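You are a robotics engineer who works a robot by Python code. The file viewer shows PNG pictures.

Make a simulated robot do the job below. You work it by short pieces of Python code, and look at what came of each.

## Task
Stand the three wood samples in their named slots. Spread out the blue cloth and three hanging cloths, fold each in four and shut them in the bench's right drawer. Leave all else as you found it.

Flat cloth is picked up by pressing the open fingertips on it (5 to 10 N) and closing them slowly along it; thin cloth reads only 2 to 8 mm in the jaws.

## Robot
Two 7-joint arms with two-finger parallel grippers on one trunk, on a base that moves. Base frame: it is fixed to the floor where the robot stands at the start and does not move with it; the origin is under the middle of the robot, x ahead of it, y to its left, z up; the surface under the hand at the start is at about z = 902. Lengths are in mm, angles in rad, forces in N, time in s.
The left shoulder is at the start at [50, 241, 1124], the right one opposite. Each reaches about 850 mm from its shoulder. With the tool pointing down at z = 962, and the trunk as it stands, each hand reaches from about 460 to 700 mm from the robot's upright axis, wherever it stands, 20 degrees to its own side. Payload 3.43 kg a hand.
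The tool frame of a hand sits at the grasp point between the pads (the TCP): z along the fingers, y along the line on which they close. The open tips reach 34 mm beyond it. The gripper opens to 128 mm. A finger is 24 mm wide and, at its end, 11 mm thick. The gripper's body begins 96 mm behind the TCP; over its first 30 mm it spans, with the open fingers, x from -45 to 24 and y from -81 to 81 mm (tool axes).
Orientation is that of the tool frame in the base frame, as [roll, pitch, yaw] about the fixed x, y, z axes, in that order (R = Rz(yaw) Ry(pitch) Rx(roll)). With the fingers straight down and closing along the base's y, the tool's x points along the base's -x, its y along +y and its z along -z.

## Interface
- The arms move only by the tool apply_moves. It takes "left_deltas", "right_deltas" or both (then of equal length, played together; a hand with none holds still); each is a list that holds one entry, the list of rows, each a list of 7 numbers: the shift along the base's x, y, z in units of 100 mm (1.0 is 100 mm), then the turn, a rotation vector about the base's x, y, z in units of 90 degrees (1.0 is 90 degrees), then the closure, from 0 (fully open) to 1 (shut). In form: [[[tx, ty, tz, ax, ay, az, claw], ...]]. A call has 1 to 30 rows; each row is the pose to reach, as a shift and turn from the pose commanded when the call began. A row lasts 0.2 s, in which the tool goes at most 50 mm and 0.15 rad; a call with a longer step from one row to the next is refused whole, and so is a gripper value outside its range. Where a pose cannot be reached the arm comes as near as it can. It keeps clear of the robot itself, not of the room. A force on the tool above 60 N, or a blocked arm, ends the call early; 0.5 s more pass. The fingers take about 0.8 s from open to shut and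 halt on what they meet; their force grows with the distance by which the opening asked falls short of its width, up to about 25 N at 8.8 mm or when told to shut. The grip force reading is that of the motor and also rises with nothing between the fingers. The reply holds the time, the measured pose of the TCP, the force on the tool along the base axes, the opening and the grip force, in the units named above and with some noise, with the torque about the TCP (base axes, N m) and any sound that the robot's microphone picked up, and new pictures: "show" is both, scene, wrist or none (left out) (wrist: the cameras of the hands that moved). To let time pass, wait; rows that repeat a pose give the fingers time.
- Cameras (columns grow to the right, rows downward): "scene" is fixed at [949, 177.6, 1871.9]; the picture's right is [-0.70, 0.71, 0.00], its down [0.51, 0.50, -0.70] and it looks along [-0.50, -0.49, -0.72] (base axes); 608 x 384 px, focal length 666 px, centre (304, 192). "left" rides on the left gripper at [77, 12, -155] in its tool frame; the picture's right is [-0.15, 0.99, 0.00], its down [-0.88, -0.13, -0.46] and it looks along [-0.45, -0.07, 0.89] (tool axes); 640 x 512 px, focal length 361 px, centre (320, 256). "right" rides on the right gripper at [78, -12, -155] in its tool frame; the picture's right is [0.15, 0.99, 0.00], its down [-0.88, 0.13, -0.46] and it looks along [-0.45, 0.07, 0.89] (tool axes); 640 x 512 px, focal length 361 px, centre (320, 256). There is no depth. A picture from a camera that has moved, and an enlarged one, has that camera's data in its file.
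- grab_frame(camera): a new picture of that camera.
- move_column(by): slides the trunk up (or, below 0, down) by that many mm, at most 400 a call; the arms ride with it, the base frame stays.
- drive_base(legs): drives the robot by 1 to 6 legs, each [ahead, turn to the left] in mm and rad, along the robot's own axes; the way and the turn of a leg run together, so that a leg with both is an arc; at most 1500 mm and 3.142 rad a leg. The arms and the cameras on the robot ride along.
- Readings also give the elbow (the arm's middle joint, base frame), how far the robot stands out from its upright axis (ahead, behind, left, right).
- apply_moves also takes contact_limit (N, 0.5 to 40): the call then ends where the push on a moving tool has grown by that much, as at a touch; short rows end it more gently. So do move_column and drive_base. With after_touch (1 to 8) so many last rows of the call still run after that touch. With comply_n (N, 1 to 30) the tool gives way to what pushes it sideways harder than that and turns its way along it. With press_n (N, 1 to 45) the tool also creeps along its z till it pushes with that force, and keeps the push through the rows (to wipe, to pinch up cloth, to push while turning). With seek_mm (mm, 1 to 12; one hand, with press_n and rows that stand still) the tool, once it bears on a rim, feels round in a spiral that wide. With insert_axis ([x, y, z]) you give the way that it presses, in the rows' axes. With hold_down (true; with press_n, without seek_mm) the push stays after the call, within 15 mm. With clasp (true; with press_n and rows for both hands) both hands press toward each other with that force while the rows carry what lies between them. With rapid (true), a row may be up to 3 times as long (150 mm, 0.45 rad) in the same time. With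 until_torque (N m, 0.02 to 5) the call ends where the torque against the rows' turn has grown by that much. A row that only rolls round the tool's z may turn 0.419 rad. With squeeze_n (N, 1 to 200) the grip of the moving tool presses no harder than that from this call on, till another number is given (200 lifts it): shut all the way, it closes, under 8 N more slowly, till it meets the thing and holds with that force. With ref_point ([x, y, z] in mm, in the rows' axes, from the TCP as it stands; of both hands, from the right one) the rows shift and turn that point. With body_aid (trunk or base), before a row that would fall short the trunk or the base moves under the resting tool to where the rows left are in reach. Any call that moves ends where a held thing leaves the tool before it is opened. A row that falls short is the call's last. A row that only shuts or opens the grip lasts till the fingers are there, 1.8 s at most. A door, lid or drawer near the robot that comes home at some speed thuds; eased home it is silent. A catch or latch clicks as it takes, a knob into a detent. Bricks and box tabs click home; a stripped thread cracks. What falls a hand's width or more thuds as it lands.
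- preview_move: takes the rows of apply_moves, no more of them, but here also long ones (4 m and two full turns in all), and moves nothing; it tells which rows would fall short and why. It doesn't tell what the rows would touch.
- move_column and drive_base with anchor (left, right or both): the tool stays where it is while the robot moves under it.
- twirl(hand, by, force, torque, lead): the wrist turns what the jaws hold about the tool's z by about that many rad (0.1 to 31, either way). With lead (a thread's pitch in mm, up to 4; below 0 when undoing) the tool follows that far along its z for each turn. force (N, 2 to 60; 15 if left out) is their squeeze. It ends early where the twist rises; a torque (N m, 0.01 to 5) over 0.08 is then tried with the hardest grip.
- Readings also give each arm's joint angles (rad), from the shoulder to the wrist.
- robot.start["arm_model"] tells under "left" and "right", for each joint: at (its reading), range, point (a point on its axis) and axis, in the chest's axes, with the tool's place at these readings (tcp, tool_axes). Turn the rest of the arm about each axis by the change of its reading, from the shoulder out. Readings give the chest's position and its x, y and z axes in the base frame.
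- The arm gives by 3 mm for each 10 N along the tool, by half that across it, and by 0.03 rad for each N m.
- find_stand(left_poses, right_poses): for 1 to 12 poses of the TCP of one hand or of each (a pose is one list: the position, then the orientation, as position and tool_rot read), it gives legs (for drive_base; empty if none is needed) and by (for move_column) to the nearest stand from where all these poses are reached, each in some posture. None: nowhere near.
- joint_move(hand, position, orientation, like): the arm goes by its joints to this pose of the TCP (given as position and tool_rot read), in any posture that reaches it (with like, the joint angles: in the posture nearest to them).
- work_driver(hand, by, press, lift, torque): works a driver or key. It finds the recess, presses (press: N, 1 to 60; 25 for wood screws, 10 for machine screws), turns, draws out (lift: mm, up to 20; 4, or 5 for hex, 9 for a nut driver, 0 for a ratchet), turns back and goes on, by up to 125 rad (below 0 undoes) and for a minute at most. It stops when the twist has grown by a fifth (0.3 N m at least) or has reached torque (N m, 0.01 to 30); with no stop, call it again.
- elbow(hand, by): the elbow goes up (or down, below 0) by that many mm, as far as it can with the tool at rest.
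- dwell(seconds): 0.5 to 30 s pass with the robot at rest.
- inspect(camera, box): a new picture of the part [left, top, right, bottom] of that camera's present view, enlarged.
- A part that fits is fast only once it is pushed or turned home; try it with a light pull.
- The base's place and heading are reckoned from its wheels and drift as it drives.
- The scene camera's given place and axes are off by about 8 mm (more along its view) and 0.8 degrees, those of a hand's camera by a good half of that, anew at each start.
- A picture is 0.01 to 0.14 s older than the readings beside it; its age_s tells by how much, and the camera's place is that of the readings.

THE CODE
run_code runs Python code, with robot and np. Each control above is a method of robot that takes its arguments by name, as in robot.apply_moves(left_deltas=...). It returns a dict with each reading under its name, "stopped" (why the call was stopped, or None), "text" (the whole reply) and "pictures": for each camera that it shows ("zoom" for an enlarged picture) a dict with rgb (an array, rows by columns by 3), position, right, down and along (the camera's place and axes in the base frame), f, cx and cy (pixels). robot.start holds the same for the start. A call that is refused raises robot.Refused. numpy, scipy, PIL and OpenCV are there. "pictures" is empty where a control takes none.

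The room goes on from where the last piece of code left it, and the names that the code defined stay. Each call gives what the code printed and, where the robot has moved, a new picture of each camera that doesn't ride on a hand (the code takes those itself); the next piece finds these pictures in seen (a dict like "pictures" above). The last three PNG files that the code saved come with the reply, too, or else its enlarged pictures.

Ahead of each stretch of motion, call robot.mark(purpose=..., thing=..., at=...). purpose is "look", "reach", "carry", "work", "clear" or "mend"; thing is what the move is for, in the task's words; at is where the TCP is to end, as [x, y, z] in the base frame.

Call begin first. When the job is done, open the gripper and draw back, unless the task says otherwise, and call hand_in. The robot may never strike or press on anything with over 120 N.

Request:
begin()

```text
The code runs in /workdir/runs/start0.
t: 0.0
left_position: [369.8, -45.0, 935.4]
left_tool_rot: [3.142, 0.0, -3.142]
left_contact_force: [0.0, 0.0, 0.0]
left_ft_torque: [0.0, 0.0, 0.0]
left_grip_width: 127.8
left_grip_force: 0.0
left_joint angles: [1.648, 0.108, -1.501, 1.705, -1.484, 1.637, -1.539]
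left_elbow: [359.0, 255.0, 1150.0]
right_position: [356.9, -443.7, 1012.0]
right_tool_rot: [-3.142, 0.0, -3.142]
right_contact_force: [0.0, 0.0, 0.0]
right_ft_torque: [0.0, 0.0, 0.0]
right_grip_width: 127.8
right_grip_force: 0.1
right_joint angles: [2.663, 1.445, -2.337, 1.899, -1.354, 1.836, -2.709]
right_elbow: [87.0, -547.0, 1165.0]
trunk travel left (down, up): [-296.0, 106.0]
robot x, y, heading: [-1.0, -2.1, 0.001]
stands out: [420.0, 280.0, 300.0, 610.0]
chest position: [0.0, 0.0, 1124.3]
chest axes: [[1.0, 0.0, 0.0], [0.0, 1.0, 0.0], [0.0, 0.0, 1.0]]
at 0 s; pictures: scene
```

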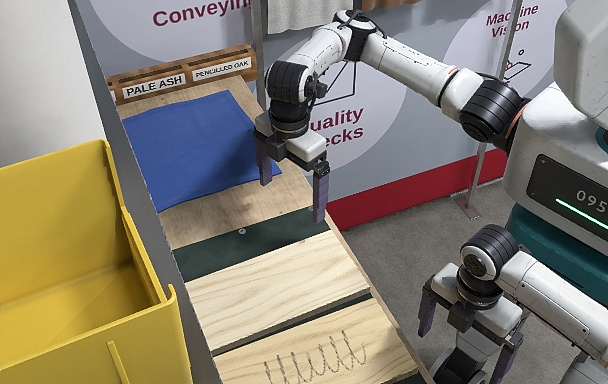

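```python
from PIL import Image
import json
print(robot.start.keys())
print(robot.start['arm_model'])
def save(p,name,scale=1):
    im=Image.fromarray(p['rgb'])
    if scale!=1: im=im.resize((int(im.width*scale),int(im.height*scale)),Image.LANCZOS)
    im.save(name)
P={}
for c in ['scene','left','right']:
    r=robot.grab_frame(camera=c)
    p=r['pictures'][c]; P[c]=p
    print(c,{k:v for k,v in p.items() if k!='rgb'})
    save(p,c+'.png',2 if c=='scene' else 1.5)
```

```text
dict_keys(['stopped', 'text', 't', 'left_position', 'left_tool_rot', 'left_contact_force', 'left_ft_torque', 'left_grip_width', 'left_grip_force', 'left_joint angles', 'left_elbow', 'right_position', 'right_tool_rot', 'right_contact_force', 'right_ft_torque', 'right_grip_width', 'right_grip_force', 'right_joint angles', 'right_elbow', 'trunk travel left (down, up)', 'robot x, y, heading', 'stands out', 'chest position', 'chest axes', 'pictures', 'arm_model'])
{'left': {'at': [1.64846, 0.10821, -1.50151, 1.70449, -1.48336, 1.63677, -1.5399], 'range': [[-1.15192, 2.96706], [-0.40143, 2.56563], [-2.56563, 2.56563], [0.03491, 2.51327], [-2.86234, 2.86234], [-2.00713, 2.00713], [-3.00197, 3.00197]], 'point': [[50.0, 176.8, 0.0], [50.0, 241.2, 0.0], [142.2, 251.2, 7.2], [359.3, 254.8, 25.5], [376.2, 158.6, 33.6], [369.9, -44.9, 47.1], [369.9, -44.9, -7.9]], 'axis': [[0.0, -1.0, 0.0], [-0.0776, 0.0, 0.997], [-0.9912, -0.108, -0.0771], [0.0848, -0.0688, -0.994], [0.031, 0.9973, -0.0664], [0.9995, -0.0311, -0.0004], [0.0004, 0.0005, 1.0]], 'slides': [False, False, False, False, False, False, False], 'tcp': [369.8, -45.0, -188.9], 'tool_axes': [[-1.0, 0.0002, 0.0004], [0.0002, 1.0, -0.0005], [-0.0004, -0.0005, -1.0]]}, 'right': {'at': [2.66302, 1.44531, -2.337, 1.89839, -1.35525, 1.83591, -2.70893], 'range':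 [[-1.15192, 2.96706], [-0.40143, 2.56563], [-2.56563, 2.56563], [0.03491, 2.51327], [-2.86234, 2.86234], [-2.00713, 2.00713], [-3.00197, 3.00197]], 'point': [[50.0, -176.7, 0.0], [50.0, -241.1, 0.0], [55.4, -333.4, 10.3], [86.8, -546.9, 40.7], [178.0, -526.3, 70.1], [356.7, -443.7, 123.7], [356.7, -443.7, 68.7]], 'axis': [[0.0, -1.0, 0.0], [0.8877, 0.0, -0.4605], [0.0576, -0.9921, 0.1111], [-0.3228, 0.0868, 0.9425], [0.8759, 0.4046, 0.2627], [-0.4193, 0.9079, -0.0002], [0.0008, 0.0001, -1.0]], 'slides': [False, False, False, False, False, False, False], 'tcp': [356.9, -443.7, -112.3], 'tool_axes': [[-1.0, 0.0001, -0.0008], [0.0001, 1.0, 0.0001], [0.0008, 0.0001, -1.0]]}}
scene {'position': array([ 949. ,  177.6, 1871.9]), 'right': array([-0.7031,  0.711 ,  0.    ]), 'down': array([ 0.5087,  0.503 , -0.6987]), 'along': array([-0.4968, -0.4913, -0.7154]), 'f': 666.5, 'cx': 304.0, 'cy': 192.0, 'age_s': 0.071}
left {'position': array([ 291.2,  -33. , 1090.6]), 'right': array([ 1.48e-01,  9.89e-01, -4.00e-04]), 'down': array([ 0.88  , -0.1315,  0.4564]), 'along': array([ 0.4513, -0.0679, -0.8898]), 'f': 360.7, 'cx': 320.0, 'cy': 256.0, 'age_s': 0.07}
right {'position': array([ 279.1, -455.1, 1168.3]), 'right': array([-1.449e-01,  9.894e-01, -3.000e-04]), 'down': array([0.88  , 0.129 , 0.4572]), 'along': array([ 0.4524,  0.066 , -0.8894]), 'f': 360.7, 'cx': 320.0, 'cy': 256.0, 'age_s': 0.089}
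at 0 s; pictures: scene.png, left.png, right.png
```

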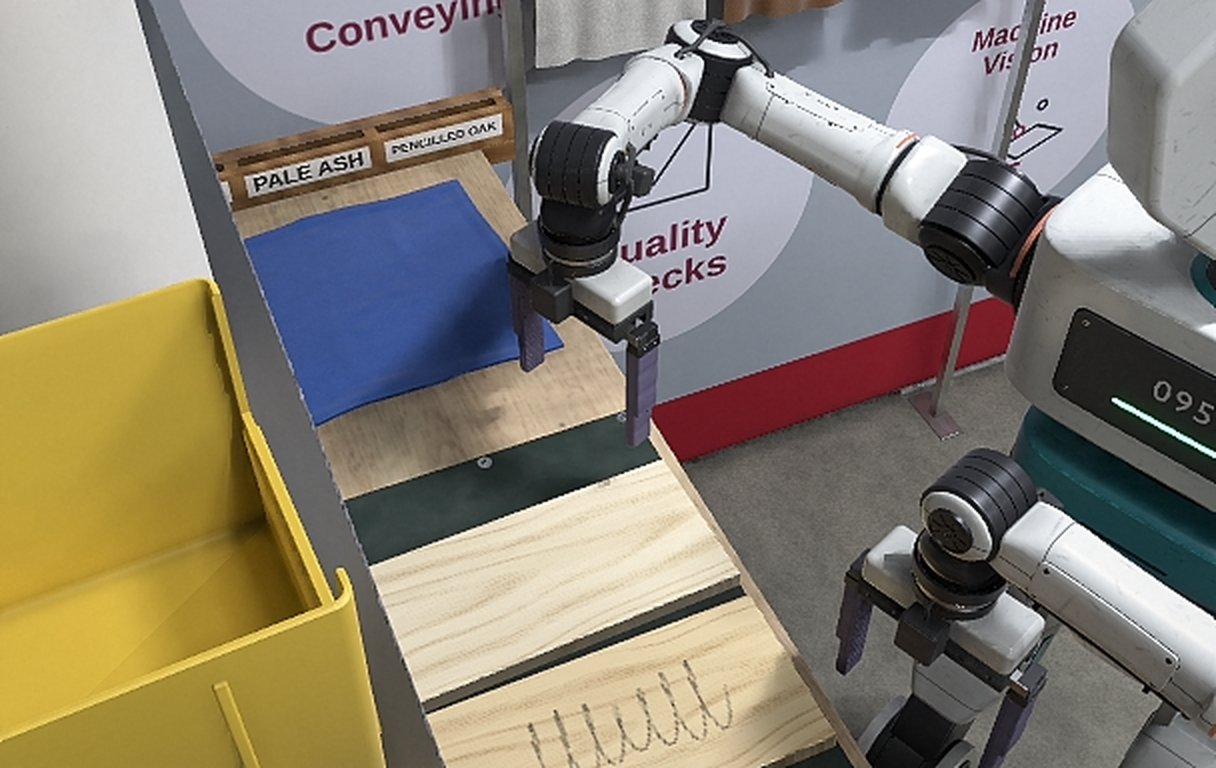

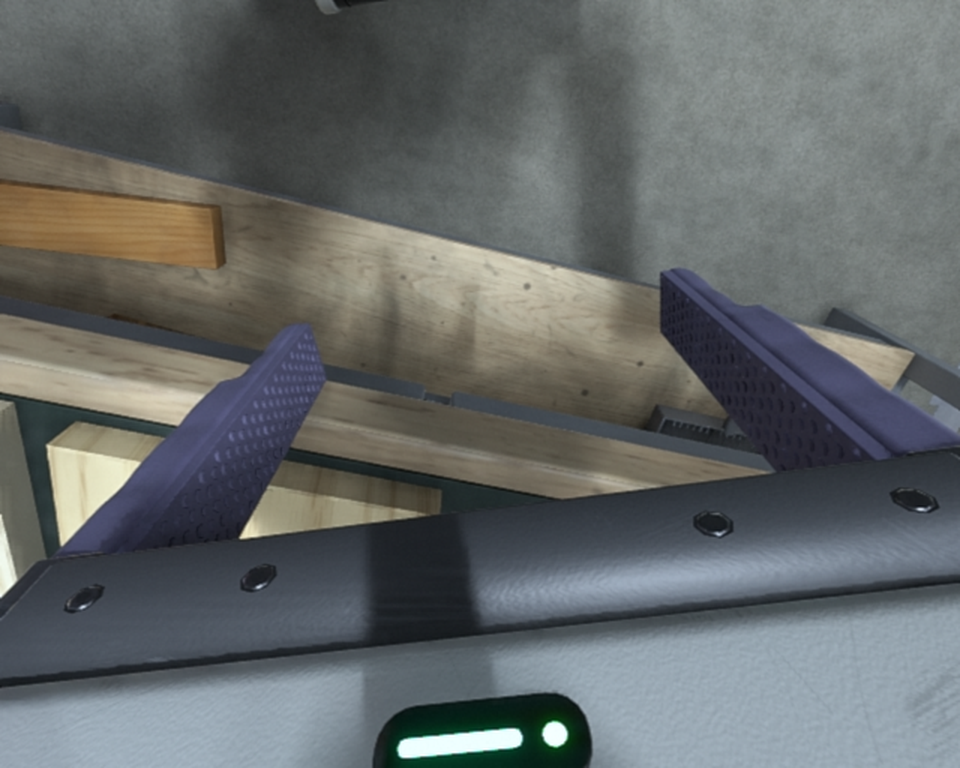

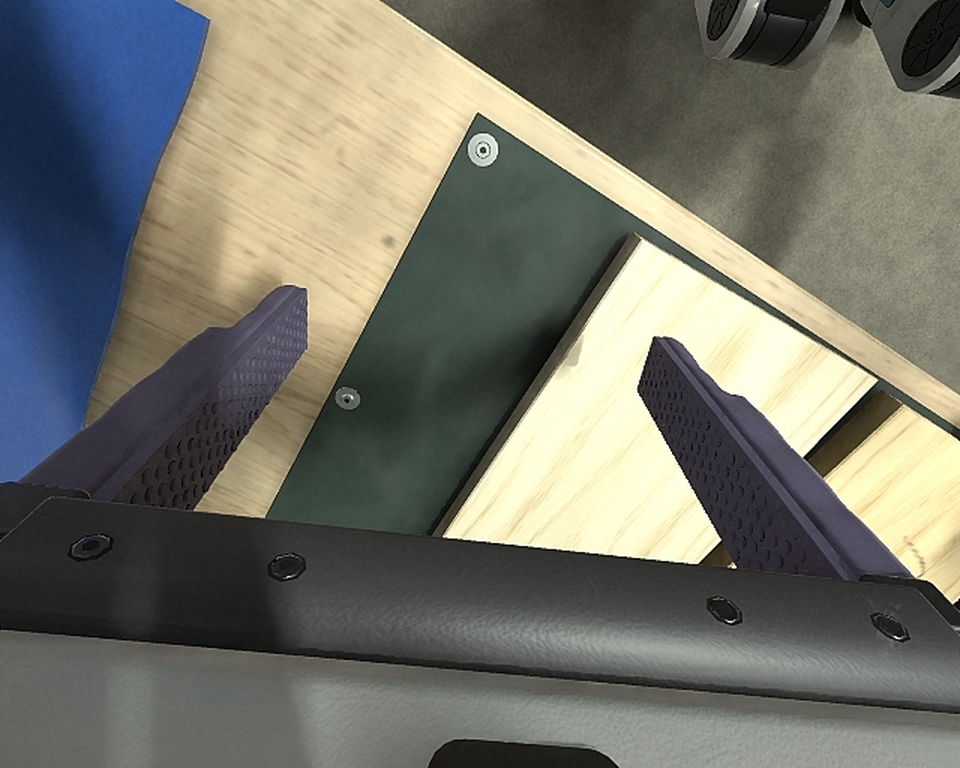

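```python
import cv2
from scipy.spatial.transform import Rotation as Rot
def ray(p,u,v):
    d=np.array(p['along'])+np.array(p['right'])*(u-p['cx'])/p['f']+np.array(p['down'])*(v-p['cy'])/p['f']
    return np.array(p['position'],float),d/np.linalg.norm(d)
def bp(p,u,v,z):
    o,d=ray(p,u,v); return o+d*(z-o[2])/d[2]
def proj(p,X):
    X=np.asarray(X,float)-p['position']
    w=X@p['along']
    return np.stack([p['cx']+p['f']*(X@p['right'])/w,p['cy']+p['f']*(X@p['down'])/w],-1)
def tri(obs):
    A=np.zeros((3,3));b=np.zeros(3)
    for p,u,v in obs:
        o,d=ray(p,u,v);M=np.eye(3)-np.outer(d,d);A+=M;b+=M@o
    X=np.linalg.solve(A,b)
    return X,[np.round(proj(p,X)-[u,v],1) for p,u,v in obs]
def topview(p,z,x0,x1,y0,y1,s=1.0,grid=100):
    # picture: up=+x, left=+y
    xs=np.arange(x1,x0,-1/s);ys=np.arange(y1,y0,-1/s)
    X,Y=np.meshgrid(xs,ys,indexing='ij')
    W=np.stack([X,Y,np.full_like(X,z)],-1)
    uv=proj(p,W).astype(np.float32)
    w=(W-p['position'])@p['along']; uv[w<=0]=-10
    im=cv2.remap(p['rgb'],uv[...,0],uv[...,1],cv2.INTER_CUBIC).copy()
    if grid:
        for x in range(int(np.ceil(x0/grid))*grid,int(x1),grid):
            r=int((x1-x)*s);cv2.line(im,(0,r),(im.shape[1],r),(255,0,0),1);cv2.putText(im,str(x),(2,r-2),0,0.4,(255,0,255),1)
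        for y in range(int(np.ceil(y0/grid))*grid,int(y1),grid):
            c=int((y1-y)*s);cv2.line(im,(c,0),(c,im.shape[0]),(255,0,0),1);cv2.putText(im,str(y),(c+2,12),0,0.4,(255,0,255),1)
    return im
Image.fromarray(topview(P['scene'],902,-400,1000,-1400,300,0.7)).save('a.png')
r=robot.inspect(camera='scene',box=[90,20,290,140]);Z1=r['pictures']['zoom'];print(r['text']);save(Z1,'b.png')
r=robot.inspect(camera='scene',box=[230,0,530,130]);Z2=r['pictures']['zoom'];save(Z2,'c.png')
```

```text
3.04 times; it has an f, cx and cy of its own
at 0 s; pictures: a.png, b.png, c.png
```

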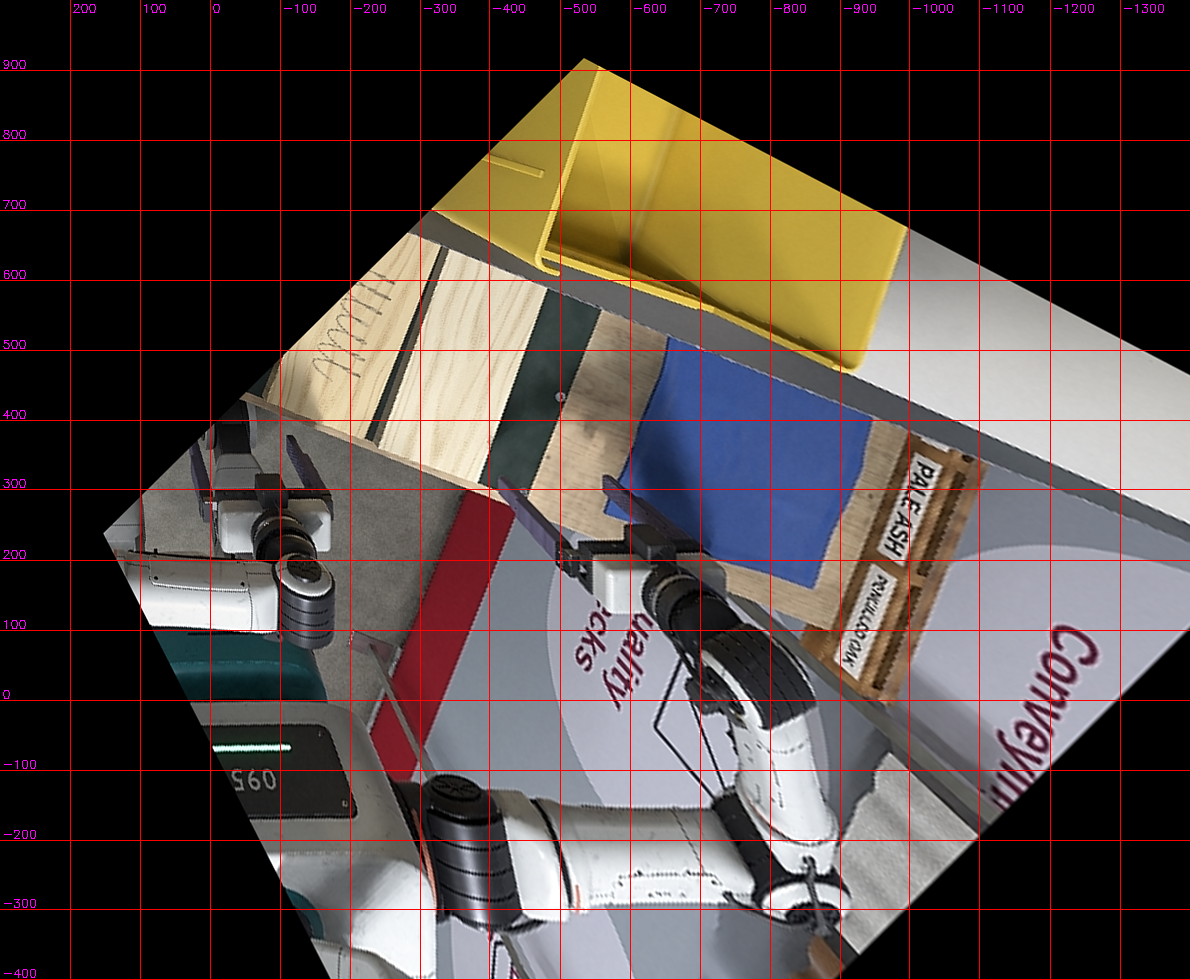

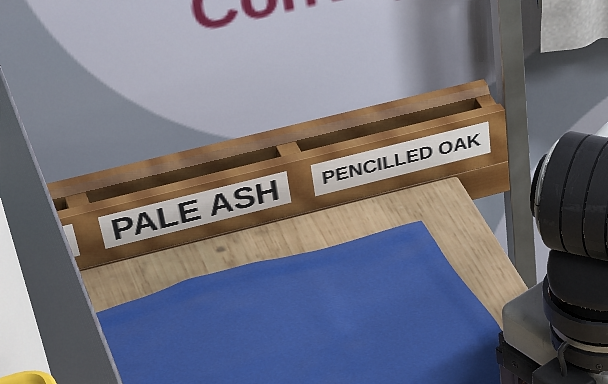

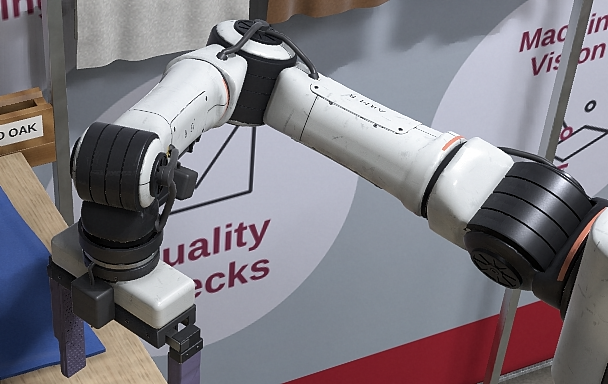

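```python
r=robot.inspect(camera='scene',box=[140,170,400,384]);Z3=r['pictures']['zoom'];save(Z3,'b.png',2);print(Z3['rgb'].shape,Z3['f'],Z3['cx'],Z3['cy'])
S=P['scene'];R=P['right'];L=P['left']
print(tri([(S,485/2,462/2),(R,347/1.5,398/1.5)]))
print(tri([(S,622/2,417/2),(R,483/1.5,150/1.5)]))
print(tri([(S,662/2,461/2),(R,636/1.5,234/1.5)]))
print(tri([(S,740/2,574/2),(R,879/1.5,378/1.5)]))
print(tri([(S,564/2,346/2),(R,211/1.5,19/1.5)]))
Image.fromarray(topview(R,902,100,600,-800,-100,1.5)).save('a.png')
Image.fromarray(topview(L,902,100,600,-300,400,1.5)).save('c.png')
```

```text
(384, 608, 3) 1195.9 365.0 39.5
(array([ 432.88203686, -504.62904768,  900.02579789]), [array([-1.8, -1. ]), array([ 4.4, -1.9])])
(array([ 295.97314016, -450.27598905,  897.41201431]), [array([-0.6, -0. ]), array([ 1.5, -1.1])])
(array([ 320.07016905, -374.229657  ,  911.46560546]), [array([-0.9,  0.1]), array([ 2. , -1.4])])
(array([ 372.11191452, -231.8014423 ,  917.9458138 ]), [array([-0.8,  0.2]), array([ 1.8, -0.9])])
(array([ 262.02362809, -570.65409375,  892.26279267]), [array([-1.2, -0.6]), array([ 4.2, -1.4])])
at 0 s; pictures: b.png, a.png, c.png
```

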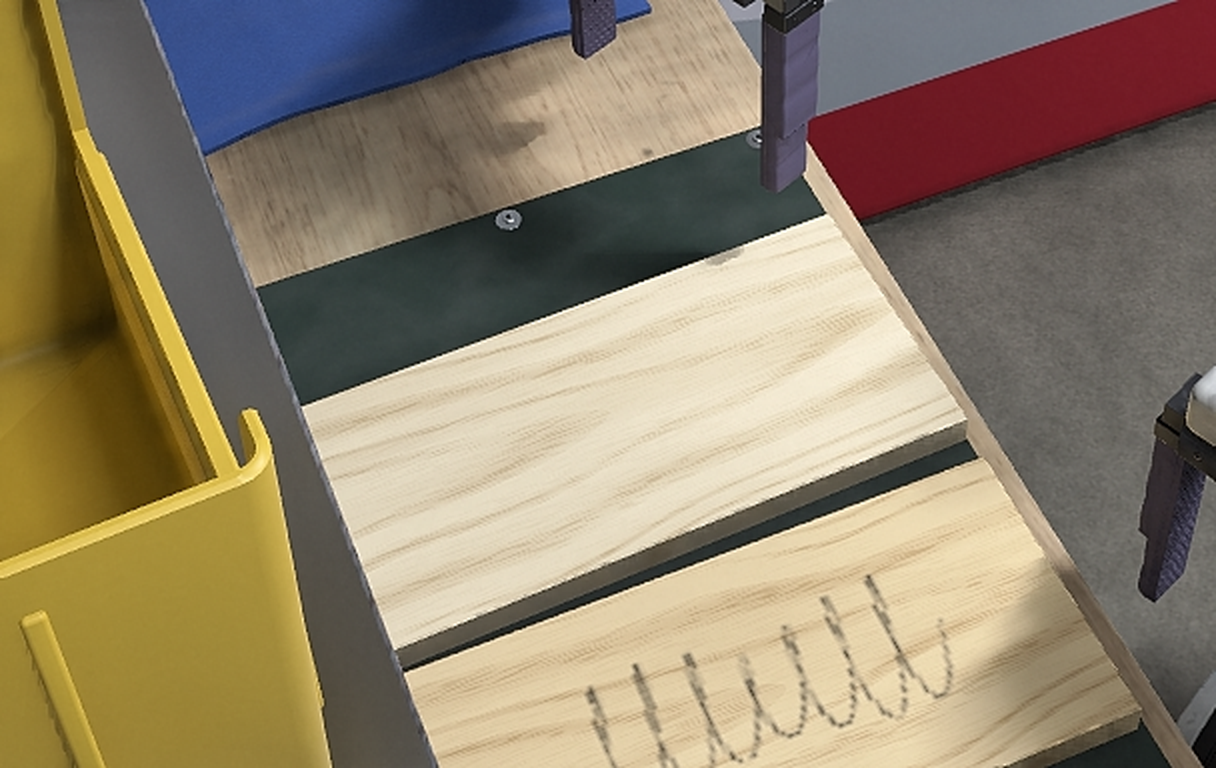

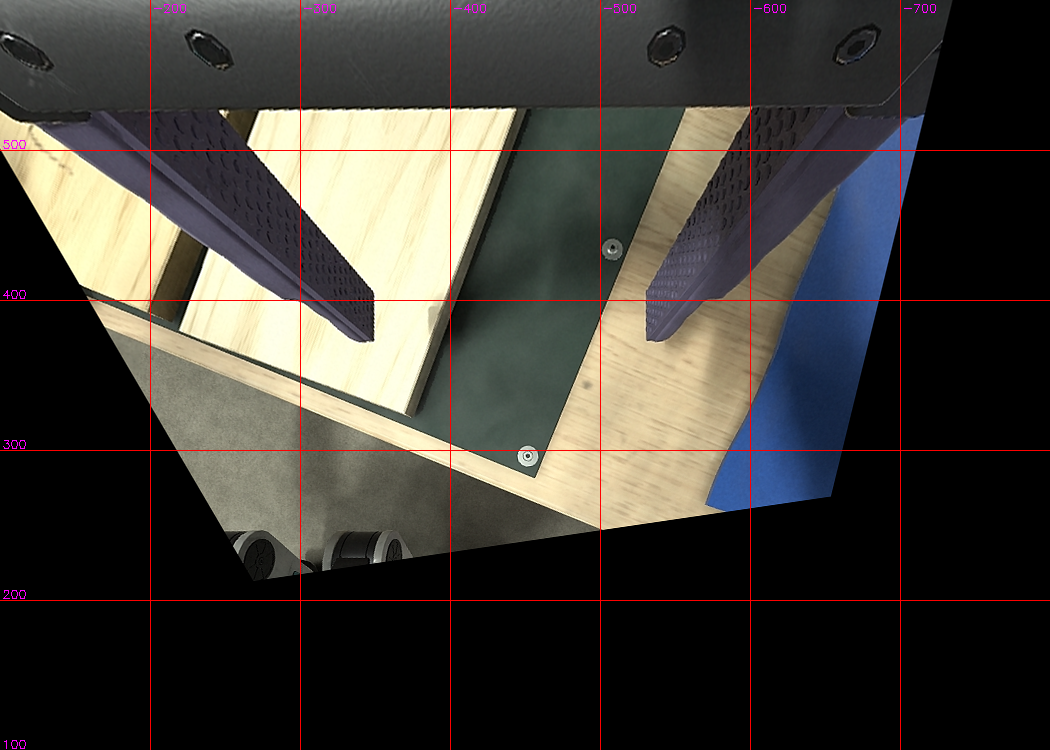

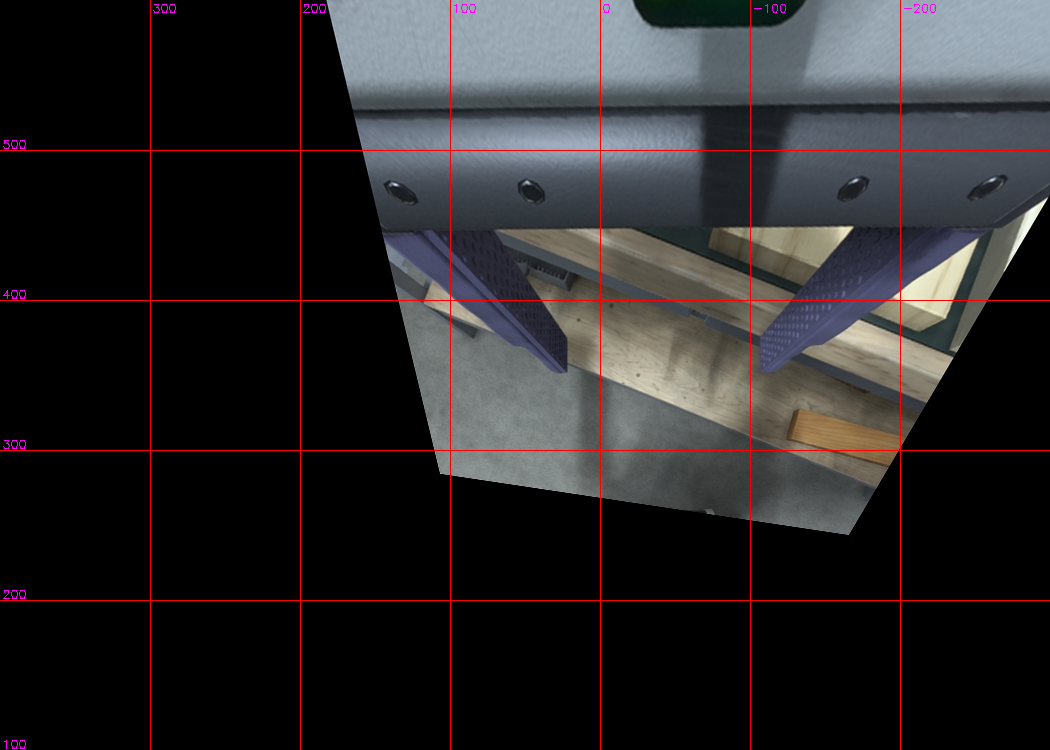

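```python
from scipy.spatial.transform import Slerp
from scipy.interpolate import PchipInterpolator
np.set_printoptions(precision=1,suppress=True,linewidth=170)
TH=np.radians(-22.4)
def Rz(a): return np.array([[np.cos(a),-np.sin(a),0],[np.sin(a),np.cos(a),0],[0,0,1]])
def Ry(a): return np.array([[np.cos(a),0,np.sin(a)],[0,1,0],[-np.sin(a),0,np.cos(a)]])
def Rx(a): return np.array([[1,0,0],[0,np.cos(a),-np.sin(a)],[0,np.sin(a),np.cos(a)]])
RB=Rz(TH)
def W(b): return RB@np.asarray(b,float)       # bench -> base
def B(w): return RB.T@np.asarray(w,float)     # base -> bench
DOWN=np.diag([-1.,1,-1])
def ori(yaw=0,pitch=0,roll=0):
    # bench axes, degrees: z tilted by pitch from straight down toward heading yaw; roll about tool z
    return Rz(np.radians(yaw))@Ry(-np.radians(pitch))@DOWN@Rz(np.radians(roll))
def camB(p):
    q=dict(p)
    for k in ['position','right','down','along']: q[k]=B(p[k])
    return q
ST=dict(robot.start)
GR={'left':0.0,'right':0.0}
def upd(r):
    for k,v in r.items():
        if k!='pictures': ST[k]=v
    return r
def pose(h):
    return B(ST[h+'_position']),RB.T@Rot.from_euler('xyz',ST[h+'_tool_rot']).as_matrix()
def show(r=None):
    if r is not None and r.get('stopped'): print('STOPPED:',r['stopped'])
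    for h in ['left','right']:
        p,Rm=pose(h)
        print(h,'p',p,'z',np.round(Rm[:,2],2).tolist(),'y',np.round(Rm[:,1],2).tolist(),'F',B(ST[h+'_contact_force']),'w',ST[h+'_grip_width'],'gf',ST[h+'_grip_force'],'\n    q',np.round(ST[h+'_joint angles'],2).tolist(),'elb',B(ST[h+'_elbow']))
    x,y,a=ST['robot x, y, heading'];print('base',B([x,y,0])[:2],round(np.degrees(a-TH),1),'chest z',ST['chest position'][2],'out',ST['stands out'],'t',ST['t'])
    if r is not None:
        for l in r['text'].split('\n'):
            if not any(l.startswith(s) for s in ['t:','left_','right_','trunk travel','robot x','stands out','chest ']): print('  >',l)
def dense(p0,R0,g0,wps,n=400):
    # wps: list of (pos,R,grip); None keeps the previous
    ps=[np.array(p0,float)];Rs=[R0];gs=[g0]
    for w in wps:
        w=list(w)+[None]*(3-len(w))
        ps.append(ps[-1] if w[0] is None else np.array(w[0],float));Rs.append(Rs[-1] if w[1] is None else w[1]);gs.append(gs[-1] if w[2] is None else w[2])
    d=[max(np.linalg.norm(ps[i+1]-ps[i])/45,Rot.from_matrix(Rs[i+1]@Rs[i].T).magnitude()/0.135,abs(gs[i+1]-gs[i])*3,0.05) for i in range(len(ps)-1)]
    s=np.r_[0,np.cumsum(d)];t=np.linspace(0,s[-1],n)
    Pp=PchipInterpolator(s,np.array(ps))(t);Rr=Slerp(s,Rot.from_matrix(np.array(Rs)))(t);G=np.interp(t,s,gs)
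    return Pp,Rr,G
def cost(D,v,w):
    Pp,Rr,G=D
    c=np.maximum.reduce([np.linalg.norm(np.diff(Pp,axis=0),axis=1)/v,(Rr[1:]*Rr[:-1].inv()).magnitude()/w,abs(np.diff(G))*3,np.full(len(G)-1,1e-6)])
    return np.r_[0,np.cumsum(c)]
def profile(n,ease=True):
    sp=np.ones(n)
    if ease and n>=4: sp[0]=0.55;sp[-1]=0.4;sp[-2]=0.8
    return np.cumsum(sp)/sp.sum(),sp.sum()
def sample(D,c,fr):
    Pp,Rr,G=D;i=np.interp(fr*c[-1],c,np.arange(len(c)))
    pp=np.stack([np.interp(i,np.arange(len(c)),Pp[:,k]) for k in range(3)],1)
    return [(pp[k],r.as_matrix(),g) for k,(r,g) in enumerate(zip(Slerp(np.arange(len(c)),Rr)(i),np.interp(i,np.arange(len(c)),G)))]
def torows(seq,p0,R0):
    return [[*(W(p-p0)/100),*(W(Rot.from_matrix(Rm@R0.T).as_rotvec())/(np.pi/2)),float(np.clip(g,0,1))] for p,Rm,g in seq]
CMD={h:pose(h) for h in ['left','right']}
def plan(left=None,right=None,v=44,w=0.135,ease=True,hold=0):
    Ds={h:dense(*CMD[h],GR[h],wp) for h,wp in [('left',left),('right',right)] if wp}
    cs={h:cost(D,v,w) for h,D in Ds.items()}
    need=max(c[-1] for c in cs.values());n=1
    while profile(n,ease)[1]<need-1e-6: n+=1
    fr=profile(n,ease)[0]
    out={h:sample(Ds[h],cs[h],fr) for h in Ds}
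    return {h:s+[s[-1]]*hold for h,s in out.items()}
def prev(seqs):
    n=len(next(iter(seqs.values())));idx=np.unique(np.round(np.linspace(0,n-1,min(n,30))).astype(int))
    kw={h+'_deltas':[[[float(x) for x in r] for r in torows([s[i] for i in idx],*CMD[h])]] for h,s in seqs.items()}
    r=robot.preview_move(**kw);print(n,'rows:',r['text']);return r
def run(seqs,quiet=False,**kw):
    n=len(next(iter(seqs.values())));k=int(np.ceil(n/30));cuts=np.round(np.linspace(0,n,k+1)).astype(int)
    for a,b in zip(cuts[:-1],cuts[1:]):
        d={h+'_deltas':[[[float(x) for x in r] for r in torows(s[a:b],*CMD[h])]] for h,s in seqs.items()}
        r=upd(robot.apply_moves(**d,**kw))
        for h,s in seqs.items():
            GR[h]=s[b-1][2]
            if r['stopped'] or any(q in kw for q in ['press_n','comply_n']) or np.linalg.norm(pose(h)[0]-s[b-1][0])>12: CMD[h]=pose(h)
            else: CMD[h]=(s[b-1][0].copy(),s[b-1][1].copy())
        if r['stopped']: break
    if not quiet: show(r)
    return r
def mark(purpose,thing,at): robot.mark(purpose=purpose,thing=thing,at=[float(x) for x in W(at)])
def grab(c): 
    return camB(robot.grab_frame(camera=c)['pictures'][c])
SB=camB(S);print(SB['position'])
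print('post foot',bp(SB,466,207,0),'wall foot',bp(SB,343,231,0),bp(SB,500,180,0))
print('bench corner',bp(SB,241,75,900),'cloth',bp(SB,229,90,900),bp(SB,282,173,900),bp(SB,158,212,900))
show()
sq=plan(left=[([330,130,1080],ori(15,8)),([340,170,1230],ori(0,22))],right=[([440,-300,1120],ori(-10,15)),([330,-330,1220],ori(-75,50))])
prev(sq)
```

```text
[ 809.7  525.8 1871.9]
post foot [-444.  -841.5   -0. ] wall foot [  43.2 -915.2   -0. ] [-649.7 -914.8    0. ]
bench corner [ 426.1 -779.4  900. ] cloth [ 472.5 -733.1  900. ] [ 460.9 -417.7  900. ] [ 727.9 -410.   900. ]
left p [359.   99.3 935.4] z [0.0, -0.0, -1.0] y [-0.38, 0.92, -0.0] F [0. 0. 0.] w 127.8 gf 0.0 
    q [1.65, 0.11, -1.5, 1.7, -1.48, 1.64, -1.54] elb [ 234.7  372.6 1150. ]
right p [ 499.1 -274.2 1012. ] z [-0.0, 0.0, -1.0] y [-0.38, 0.92, 0.0] F [0. 0. 0.] w 127.8 gf 0.1 
    q [2.66, 1.44, -2.34, 1.9, -1.35, 1.84, -2.71] elb [ 288.9 -472.6 1165. ]
base [-0.1 -2.3] 22.5 chest z 1124.3 out [420.0, 280.0, 300.0, 610.0] t 0.0
16 rows: right hand would fall short: row 3, 4, 5, 6, 7, 8, 9, 10, 11, 12, 13, 14, 15, 16 (row 3: joint 1, 6 at its end (1 is at the shoulder); short by 9.0 mm and 0.035 rad; another posture of the arm reaches the last pose; with body_aid the robot looks for a place from which the rows are in reach)
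at 0 s; pictures: scene
```

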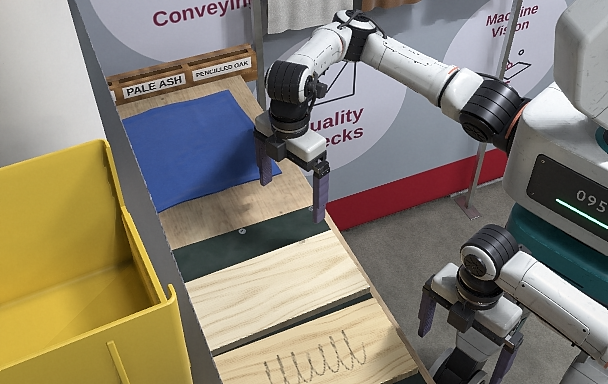

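```python
from scipy.optimize import least_squares
AM=robot.start['arm_model']
def rod(a,t):
    K=np.array([[0,-a[2],a[1]],[a[2],0,-a[0]],[-a[1],a[0],0]]);return np.eye(3)+np.sin(t)*K+(1-np.cos(t))*K@K
MM={h:dict(at=np.array(m['at']),rng=np.array(m['range']),pt=np.array(m['point']),ax=np.array(m['axis'])/np.linalg.norm(m['axis'],axis=1)[:,None],tcp=np.array(m['tcp']),R=Rot.from_matrix(np.array(m['tool_axes']).T).as_matrix()) for h,m in AM.items()}
def fk(h,q,full=False):
    m=MM[h];Rm=np.eye(3);t=np.zeros(3);pts=[];axs=[]
    for i in range(7):
        pts.append(Rm@m['pt'][i]+t);axs.append(Rm@m['ax'][i])
        Ri=rod(m['ax'][i],q[i]-m['at'][i]);t=t+Rm@(m['pt'][i]-Ri@m['pt'][i]);Rm=Rm@Ri
    p=Rm@m['tcp']+t;Rt=Rm@m['R']
    return (p,Rt,np.array(pts),np.array(axs)) if full else (p,Rt)
def stand():
    x,y,a=ST['robot x, y, heading'];b=B([x,y,0]);return (b[0],b[1],np.degrees(a-TH),ST['chest position'][2])
def tochest(p,Rm,st):
    Rc=Rz(np.radians(st[2]));return Rc.T@(np.array(p,float)-[st[0],st[1],st[3]]),Rc.T@Rm
def ik(h,p,Rm,q0,st=None,it=60,center=0.0):
    st=st or stand();pc,Rc=tochest(p,Rm,st);lo,hi=MM[h]['rng'].T;q=np.clip(np.array(q0,float),lo,hi)
    for k in range(it):
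        pp,Rt,pts,axs=fk(h,q,True)
        e=np.r_[(pc-pp)/300,Rot.from_matrix(Rc@Rt.T).as_rotvec()]
        if np.linalg.norm(e)<1e-4 and (center==0 or k>it//3): break
        J=np.vstack([np.cross(axs,pp-pts).T/300,axs.T]);free=np.ones(7)
        for _ in range(3):
            Jf=J*free;Jp=Jf.T@np.linalg.inv(Jf@Jf.T+1e-3*np.eye(6));dq=Jp@e
            if center and k<it*2//3:
                u=(q-(lo+hi)/2)/((hi-lo)/2);dq=dq+(np.eye(7)-Jp@Jf)@(-center*u**7*free)
            bad=((q<=lo+1e-6)&(dq<0))|((q>=hi-1e-6)&(dq>0))
            if not (bad&(free>0)).any(): break
            free[bad]=0
        q=np.clip(q+dq*min(1,0.35/max(abs(dq).max(),1e-9)),lo,hi)
    pp,Rt,pts,_=fk(h,q,True)
    err=np.linalg.norm(pc-pp)+300*Rot.from_matrix(Rc@Rt.T).magnitude()
    return q,err,Rz(np.radians(st[2]))@pts[3]+[st[0],st[1],st[3]]
def margin(h,q):
    lo,hi=MM[h]['rng'].T;return np.minimum(q-lo,hi-q).min()
def allik(h,p,Rm,st=None,n=14,pr=True):
    lo,hi=MM[h]['rng'].T;rs=np.random.RandomState(0);out=[]
    for i in range(n):
        q,e,el=ik(h,p,Rm,rs.uniform(lo,hi)*0.8 if i else ST[h+'_joint angles'],st,it=90,center=0.5)
        if e<2 and not any(abs(q-o[0]).max()<0.5 for o in out): out.append((q,margin(h,q),el))
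    out.sort(key=lambda o:-o[1])
    if pr:
        for q,m,el in out: print('   ',np.round(q,2).tolist(),'margin %.2f'%m,'elbow',el)
    return out
def follow(h,seq,q0=None,st=None,pr=True):
    q=np.array(ST[h+'_joint angles'] if q0 is None else q0);worst=0;mg=9;jump=0
    for p,Rm,*_ in seq:
        qn,e,el=ik(h,p,Rm,q,st,it=15,center=0.1);jump=max(jump,abs(qn-q).max());q=qn;worst=max(worst,e);mg=min(mg,margin(h,q))
    if pr: print(h,'err %.1f margin %.2f jump %.2f'%(worst,mg,jump),np.round(q,2).tolist(),el)
    return q,worst,mg
for h in ['left','right']:
    print(h,'zero',fk(h,np.zeros(7),True)[:3])
for wp in [[([420,-430,1180],ori(-60,55))],[([400,-480,1150],ori(-75,60))],[([350,-480,1150],ori(-90,65))],[([420,-400,1100],ori(-75,55))]]:
    sq=plan(right=wp);follow('right',sq['right']);prev(sq)
```

```text
left zero (array([  50.1,  241.1, -846. ]), array([[-1.,  0., -0.],
       [ 0.,  1., -0.],
       [ 0., -0., -1.]]), array([[  50. ,  176.8,    0. ],
       [  50. ,  241.2,    0. ],
       [  50. ,  241.2,  -93. ],
       [  70. ,  241.2, -310. ],
       [  50.1,  241.2, -406. ],
       [  50.1,  241.1, -610. ],
       [  50.1,  241.1, -665. ]]))
right zero (array([  50.1, -241.2, -846. ]), array([[-1.,  0.,  0.],
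       [ 0.,  1.,  0.],
       [-0.,  0., -1.]]), array([[  50. , -176.7,    0. ],
       [  50. , -241.1,    0. ],
       [  50. , -241.1,  -93. ],
       [  70. , -241.1, -310. ],
       [  50. , -241.2, -406. ],
       [  50. , -241.2, -610. ],
       [  50. , -241.2, -665. ]]))
right err 0.2 margin 0.00 jump 1.11 [0.74, 2.39, -0.26, 2.35, -1.66, 1.75, -1.44] [  94.1 -456.5 1302.7]
14 rows: every row is in reach
right err 0.0 margin 0.00 jump 0.88 [0.67, 2.43, -0.45, 2.38, -1.81, 1.79, -1.2] [ 100.9 -448.3 1315.1]
16 rows: every row is in reach
right err 4.3 margin 0.00 jump 1.18 [0.52, 2.52, -0.43, 2.42, -1.7, 1.91, -0.93] [ 111.2 -419.8 1348.1]
18 rows: every row is in reach
right err 0.1 margin 0.00 jump 1.13 [0.27, 2.4, -0.15, 2.4, -1.6, 1.77, -0.86] [ 180.7 -418.2 1347.3]
16 rows: every row is in reach
at 0 s; pictures: scene
```

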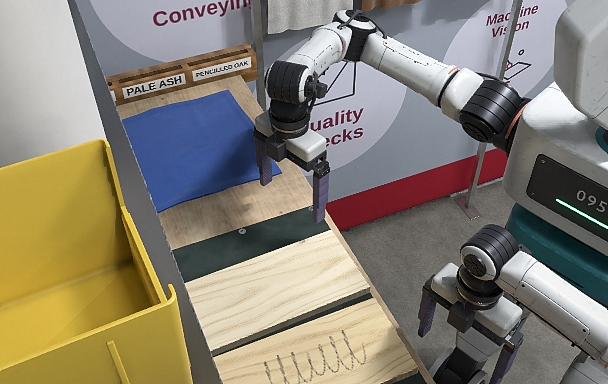

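```python
def onV(p,u,v,V):
    o,d=ray(p,u,v);return o+d*(V-o[1])/d[1]
def onU(p,u,v,U):
    o,d=ray(p,u,v);return o+d*(U-o[0])/d[0]
print(onV(SB,290,30,-840),onV(SB,258,30,-840),onV(SB,380,8,-840),onV(SB,520,0,-840))
sq=plan(left=[([335,140,1080],ori(15,8)),([350,190,1220],ori(0,20))],right=[([400,-480,1150],ori(-75,60))])
follow('left',sq['left']);r=prev(sq)
if 'every row' in r['text']:
    mark('look','wood samples, slots and hanging cloths',[400,-480,1150])
    run(sq)
    L1=grab('left');R1=grab('right')
    def saver(p,name,k=2,scale=1.5):
        im=Image.fromarray(np.rot90(p['rgb'],k).copy());im.resize((int(im.width*scale),int(im.height*scale)),Image.LANCZOS).save(name)
    saver(L1,'a.png');saver(R1,'b.png')
```

```text
[ 270.6 -840.   954.1] [ 355.4 -840.   974.7] [  15.7 -840.   958.2] [-447.4 -840.   878.9]
left err 0.0 margin 0.33 jump 0.07 [2.38, 0.41, -1.5, 1.62, -1.07, 1.67, -2.23] [  98.6  414.1 1336.8]
16 rows: every row is in reach
left p [ 349.5  190.5 1220.3] z [0.34, -0.0, -0.94] y [0.0, 1.0, -0.0] F [-1.5 -1.4 -0.1] w 127.8 gf 0.0 
    q [2.25, 0.39, -1.33, 1.62, -1.18, 1.79, -2.17] elb [ 124.8  421.4 1312. ]
right p [ 399.8 -480.2 1150.2] z [0.23, -0.84, -0.5] y [0.97, 0.26, -0.0] F [ 2.4  0.  -0.7] w 127.8 gf 0.1 
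    q [0.7, 2.38, -0.46, 2.38, -1.85, 1.84, -1.22] elb [ 103.9 -456.9 1302. ]
base [-0.1 -2.3] 22.5 chest z 1124.0 out [440.0, 280.0, 410.0, 640.0] t 5.7
  > left joints allow a turn about the tool's z of: [0.873, -5.585]
  > right joints allow a turn about the tool's z of: [4.189, -1.745]
at 6 s; pictures: scene, a.png, b.png
```

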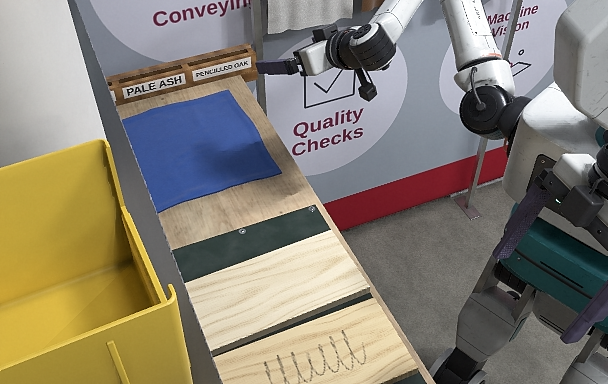

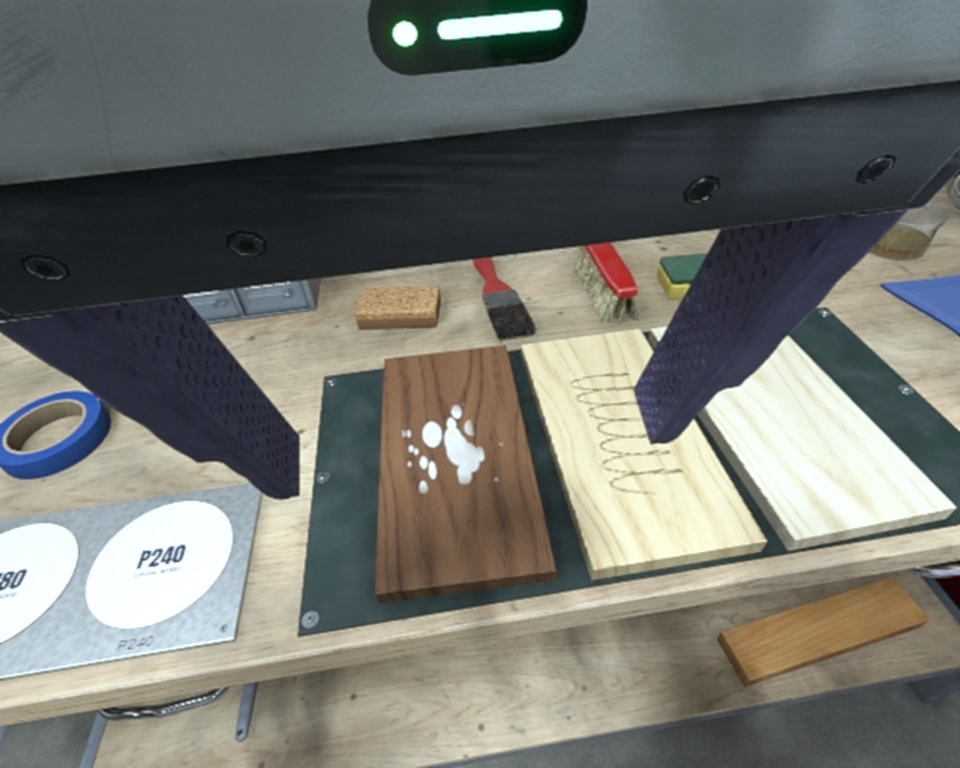

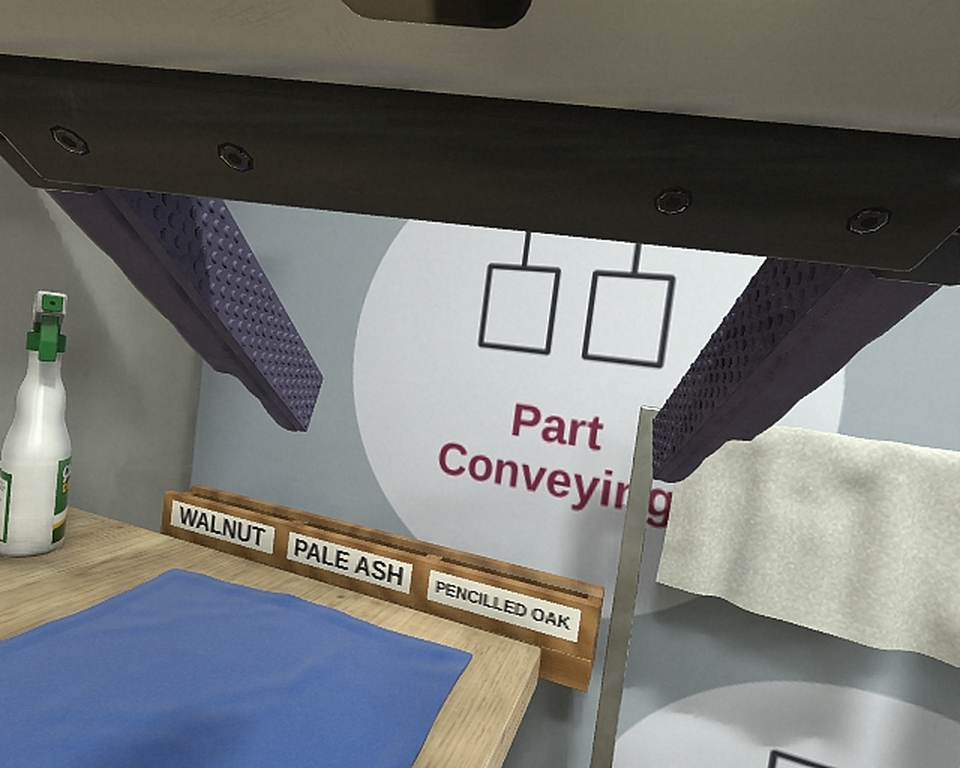

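```python
Image.fromarray(topview(L1,918,350,1000,-450,600,1.1)).save('a.png')
def un(u,v,scale=1.5): return (639.5-u/scale,511.5-v/scale)   # from the upright picture to raw px
Z1B=camB(Z1)
# rack corners
print('oak label TR',tri([(Z1B,489,122),(R1,*un(580,611))]))
print('oak label BR',tri([(Z1B,490,153),(R1,*un(577,643))]))
print('oak label TL',tri([(Z1B,312,166),(R1,*un(430,570))]))
print('ash label TL',tri([(Z1B,99,217),(R1,*un(290,533))]))
print('ash label BR',tri([(Z1B,291,202),(R1,*un(410,593))]))
print('bench corner',tri([(Z1B,457,177),(R1,*un(537,646))]))
print('cloth corner',tri([(Z1B,423,222),(R1,*un(470,654))]))
print('white corner',tri([(camB(Z2),77,68),(R1,*un(657,580))]))
z=robot.inspect(camera='right',box=[220,40,550,200])['pictures']['zoom'];ZR=camB(z);saver(z,'b.png',2,2);print(z['rgb'].shape)
z=robot.inspect(camera='left',box=[260,150,420,280])['pictures']['zoom'];saver(z,'c.png',2,1.3)
```

```text
oak label TR (array([ 390.6, -793. ,  943. ]), [array([ 2.8, -8.8]), array([ 3.7, -4.2])])
oak label BR (array([ 389.8, -799.4,  909.9]), [array([ 2.3, -9.7]), array([ 3.7, -4.9])])
oak label TL (array([ 538.2, -797.3,  939.8]), [array([  1.2, -10.4]), array([ 3.5, -4.7])])
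ash label TL (array([ 707.2, -801.1,  936.8]), [array([ -0.1, -10.5]), array([ 3.2, -4.2])])
ash label BR (array([ 558.4, -802.3,  908.3]), [array([  0.5, -11.1]), array([ 3.5, -5.2])])
bench corner (array([ 422.9, -790.1,  901.3]), [array([ 1.4, -9.6]), array([ 3.4, -5.1])])
cloth corner (array([ 469.3, -740.5,  903.8]), [array([ 0.2, -9.7]), array([ 3.2, -5.7])])
white corner (array([ 332. , -820.6,  977.7]), [array([ 3.4, -5.4]), array([ 4.7, -3.3])])
(512, 640, 3)
at 6 s; pictures: a.png, b.png, c.png
```

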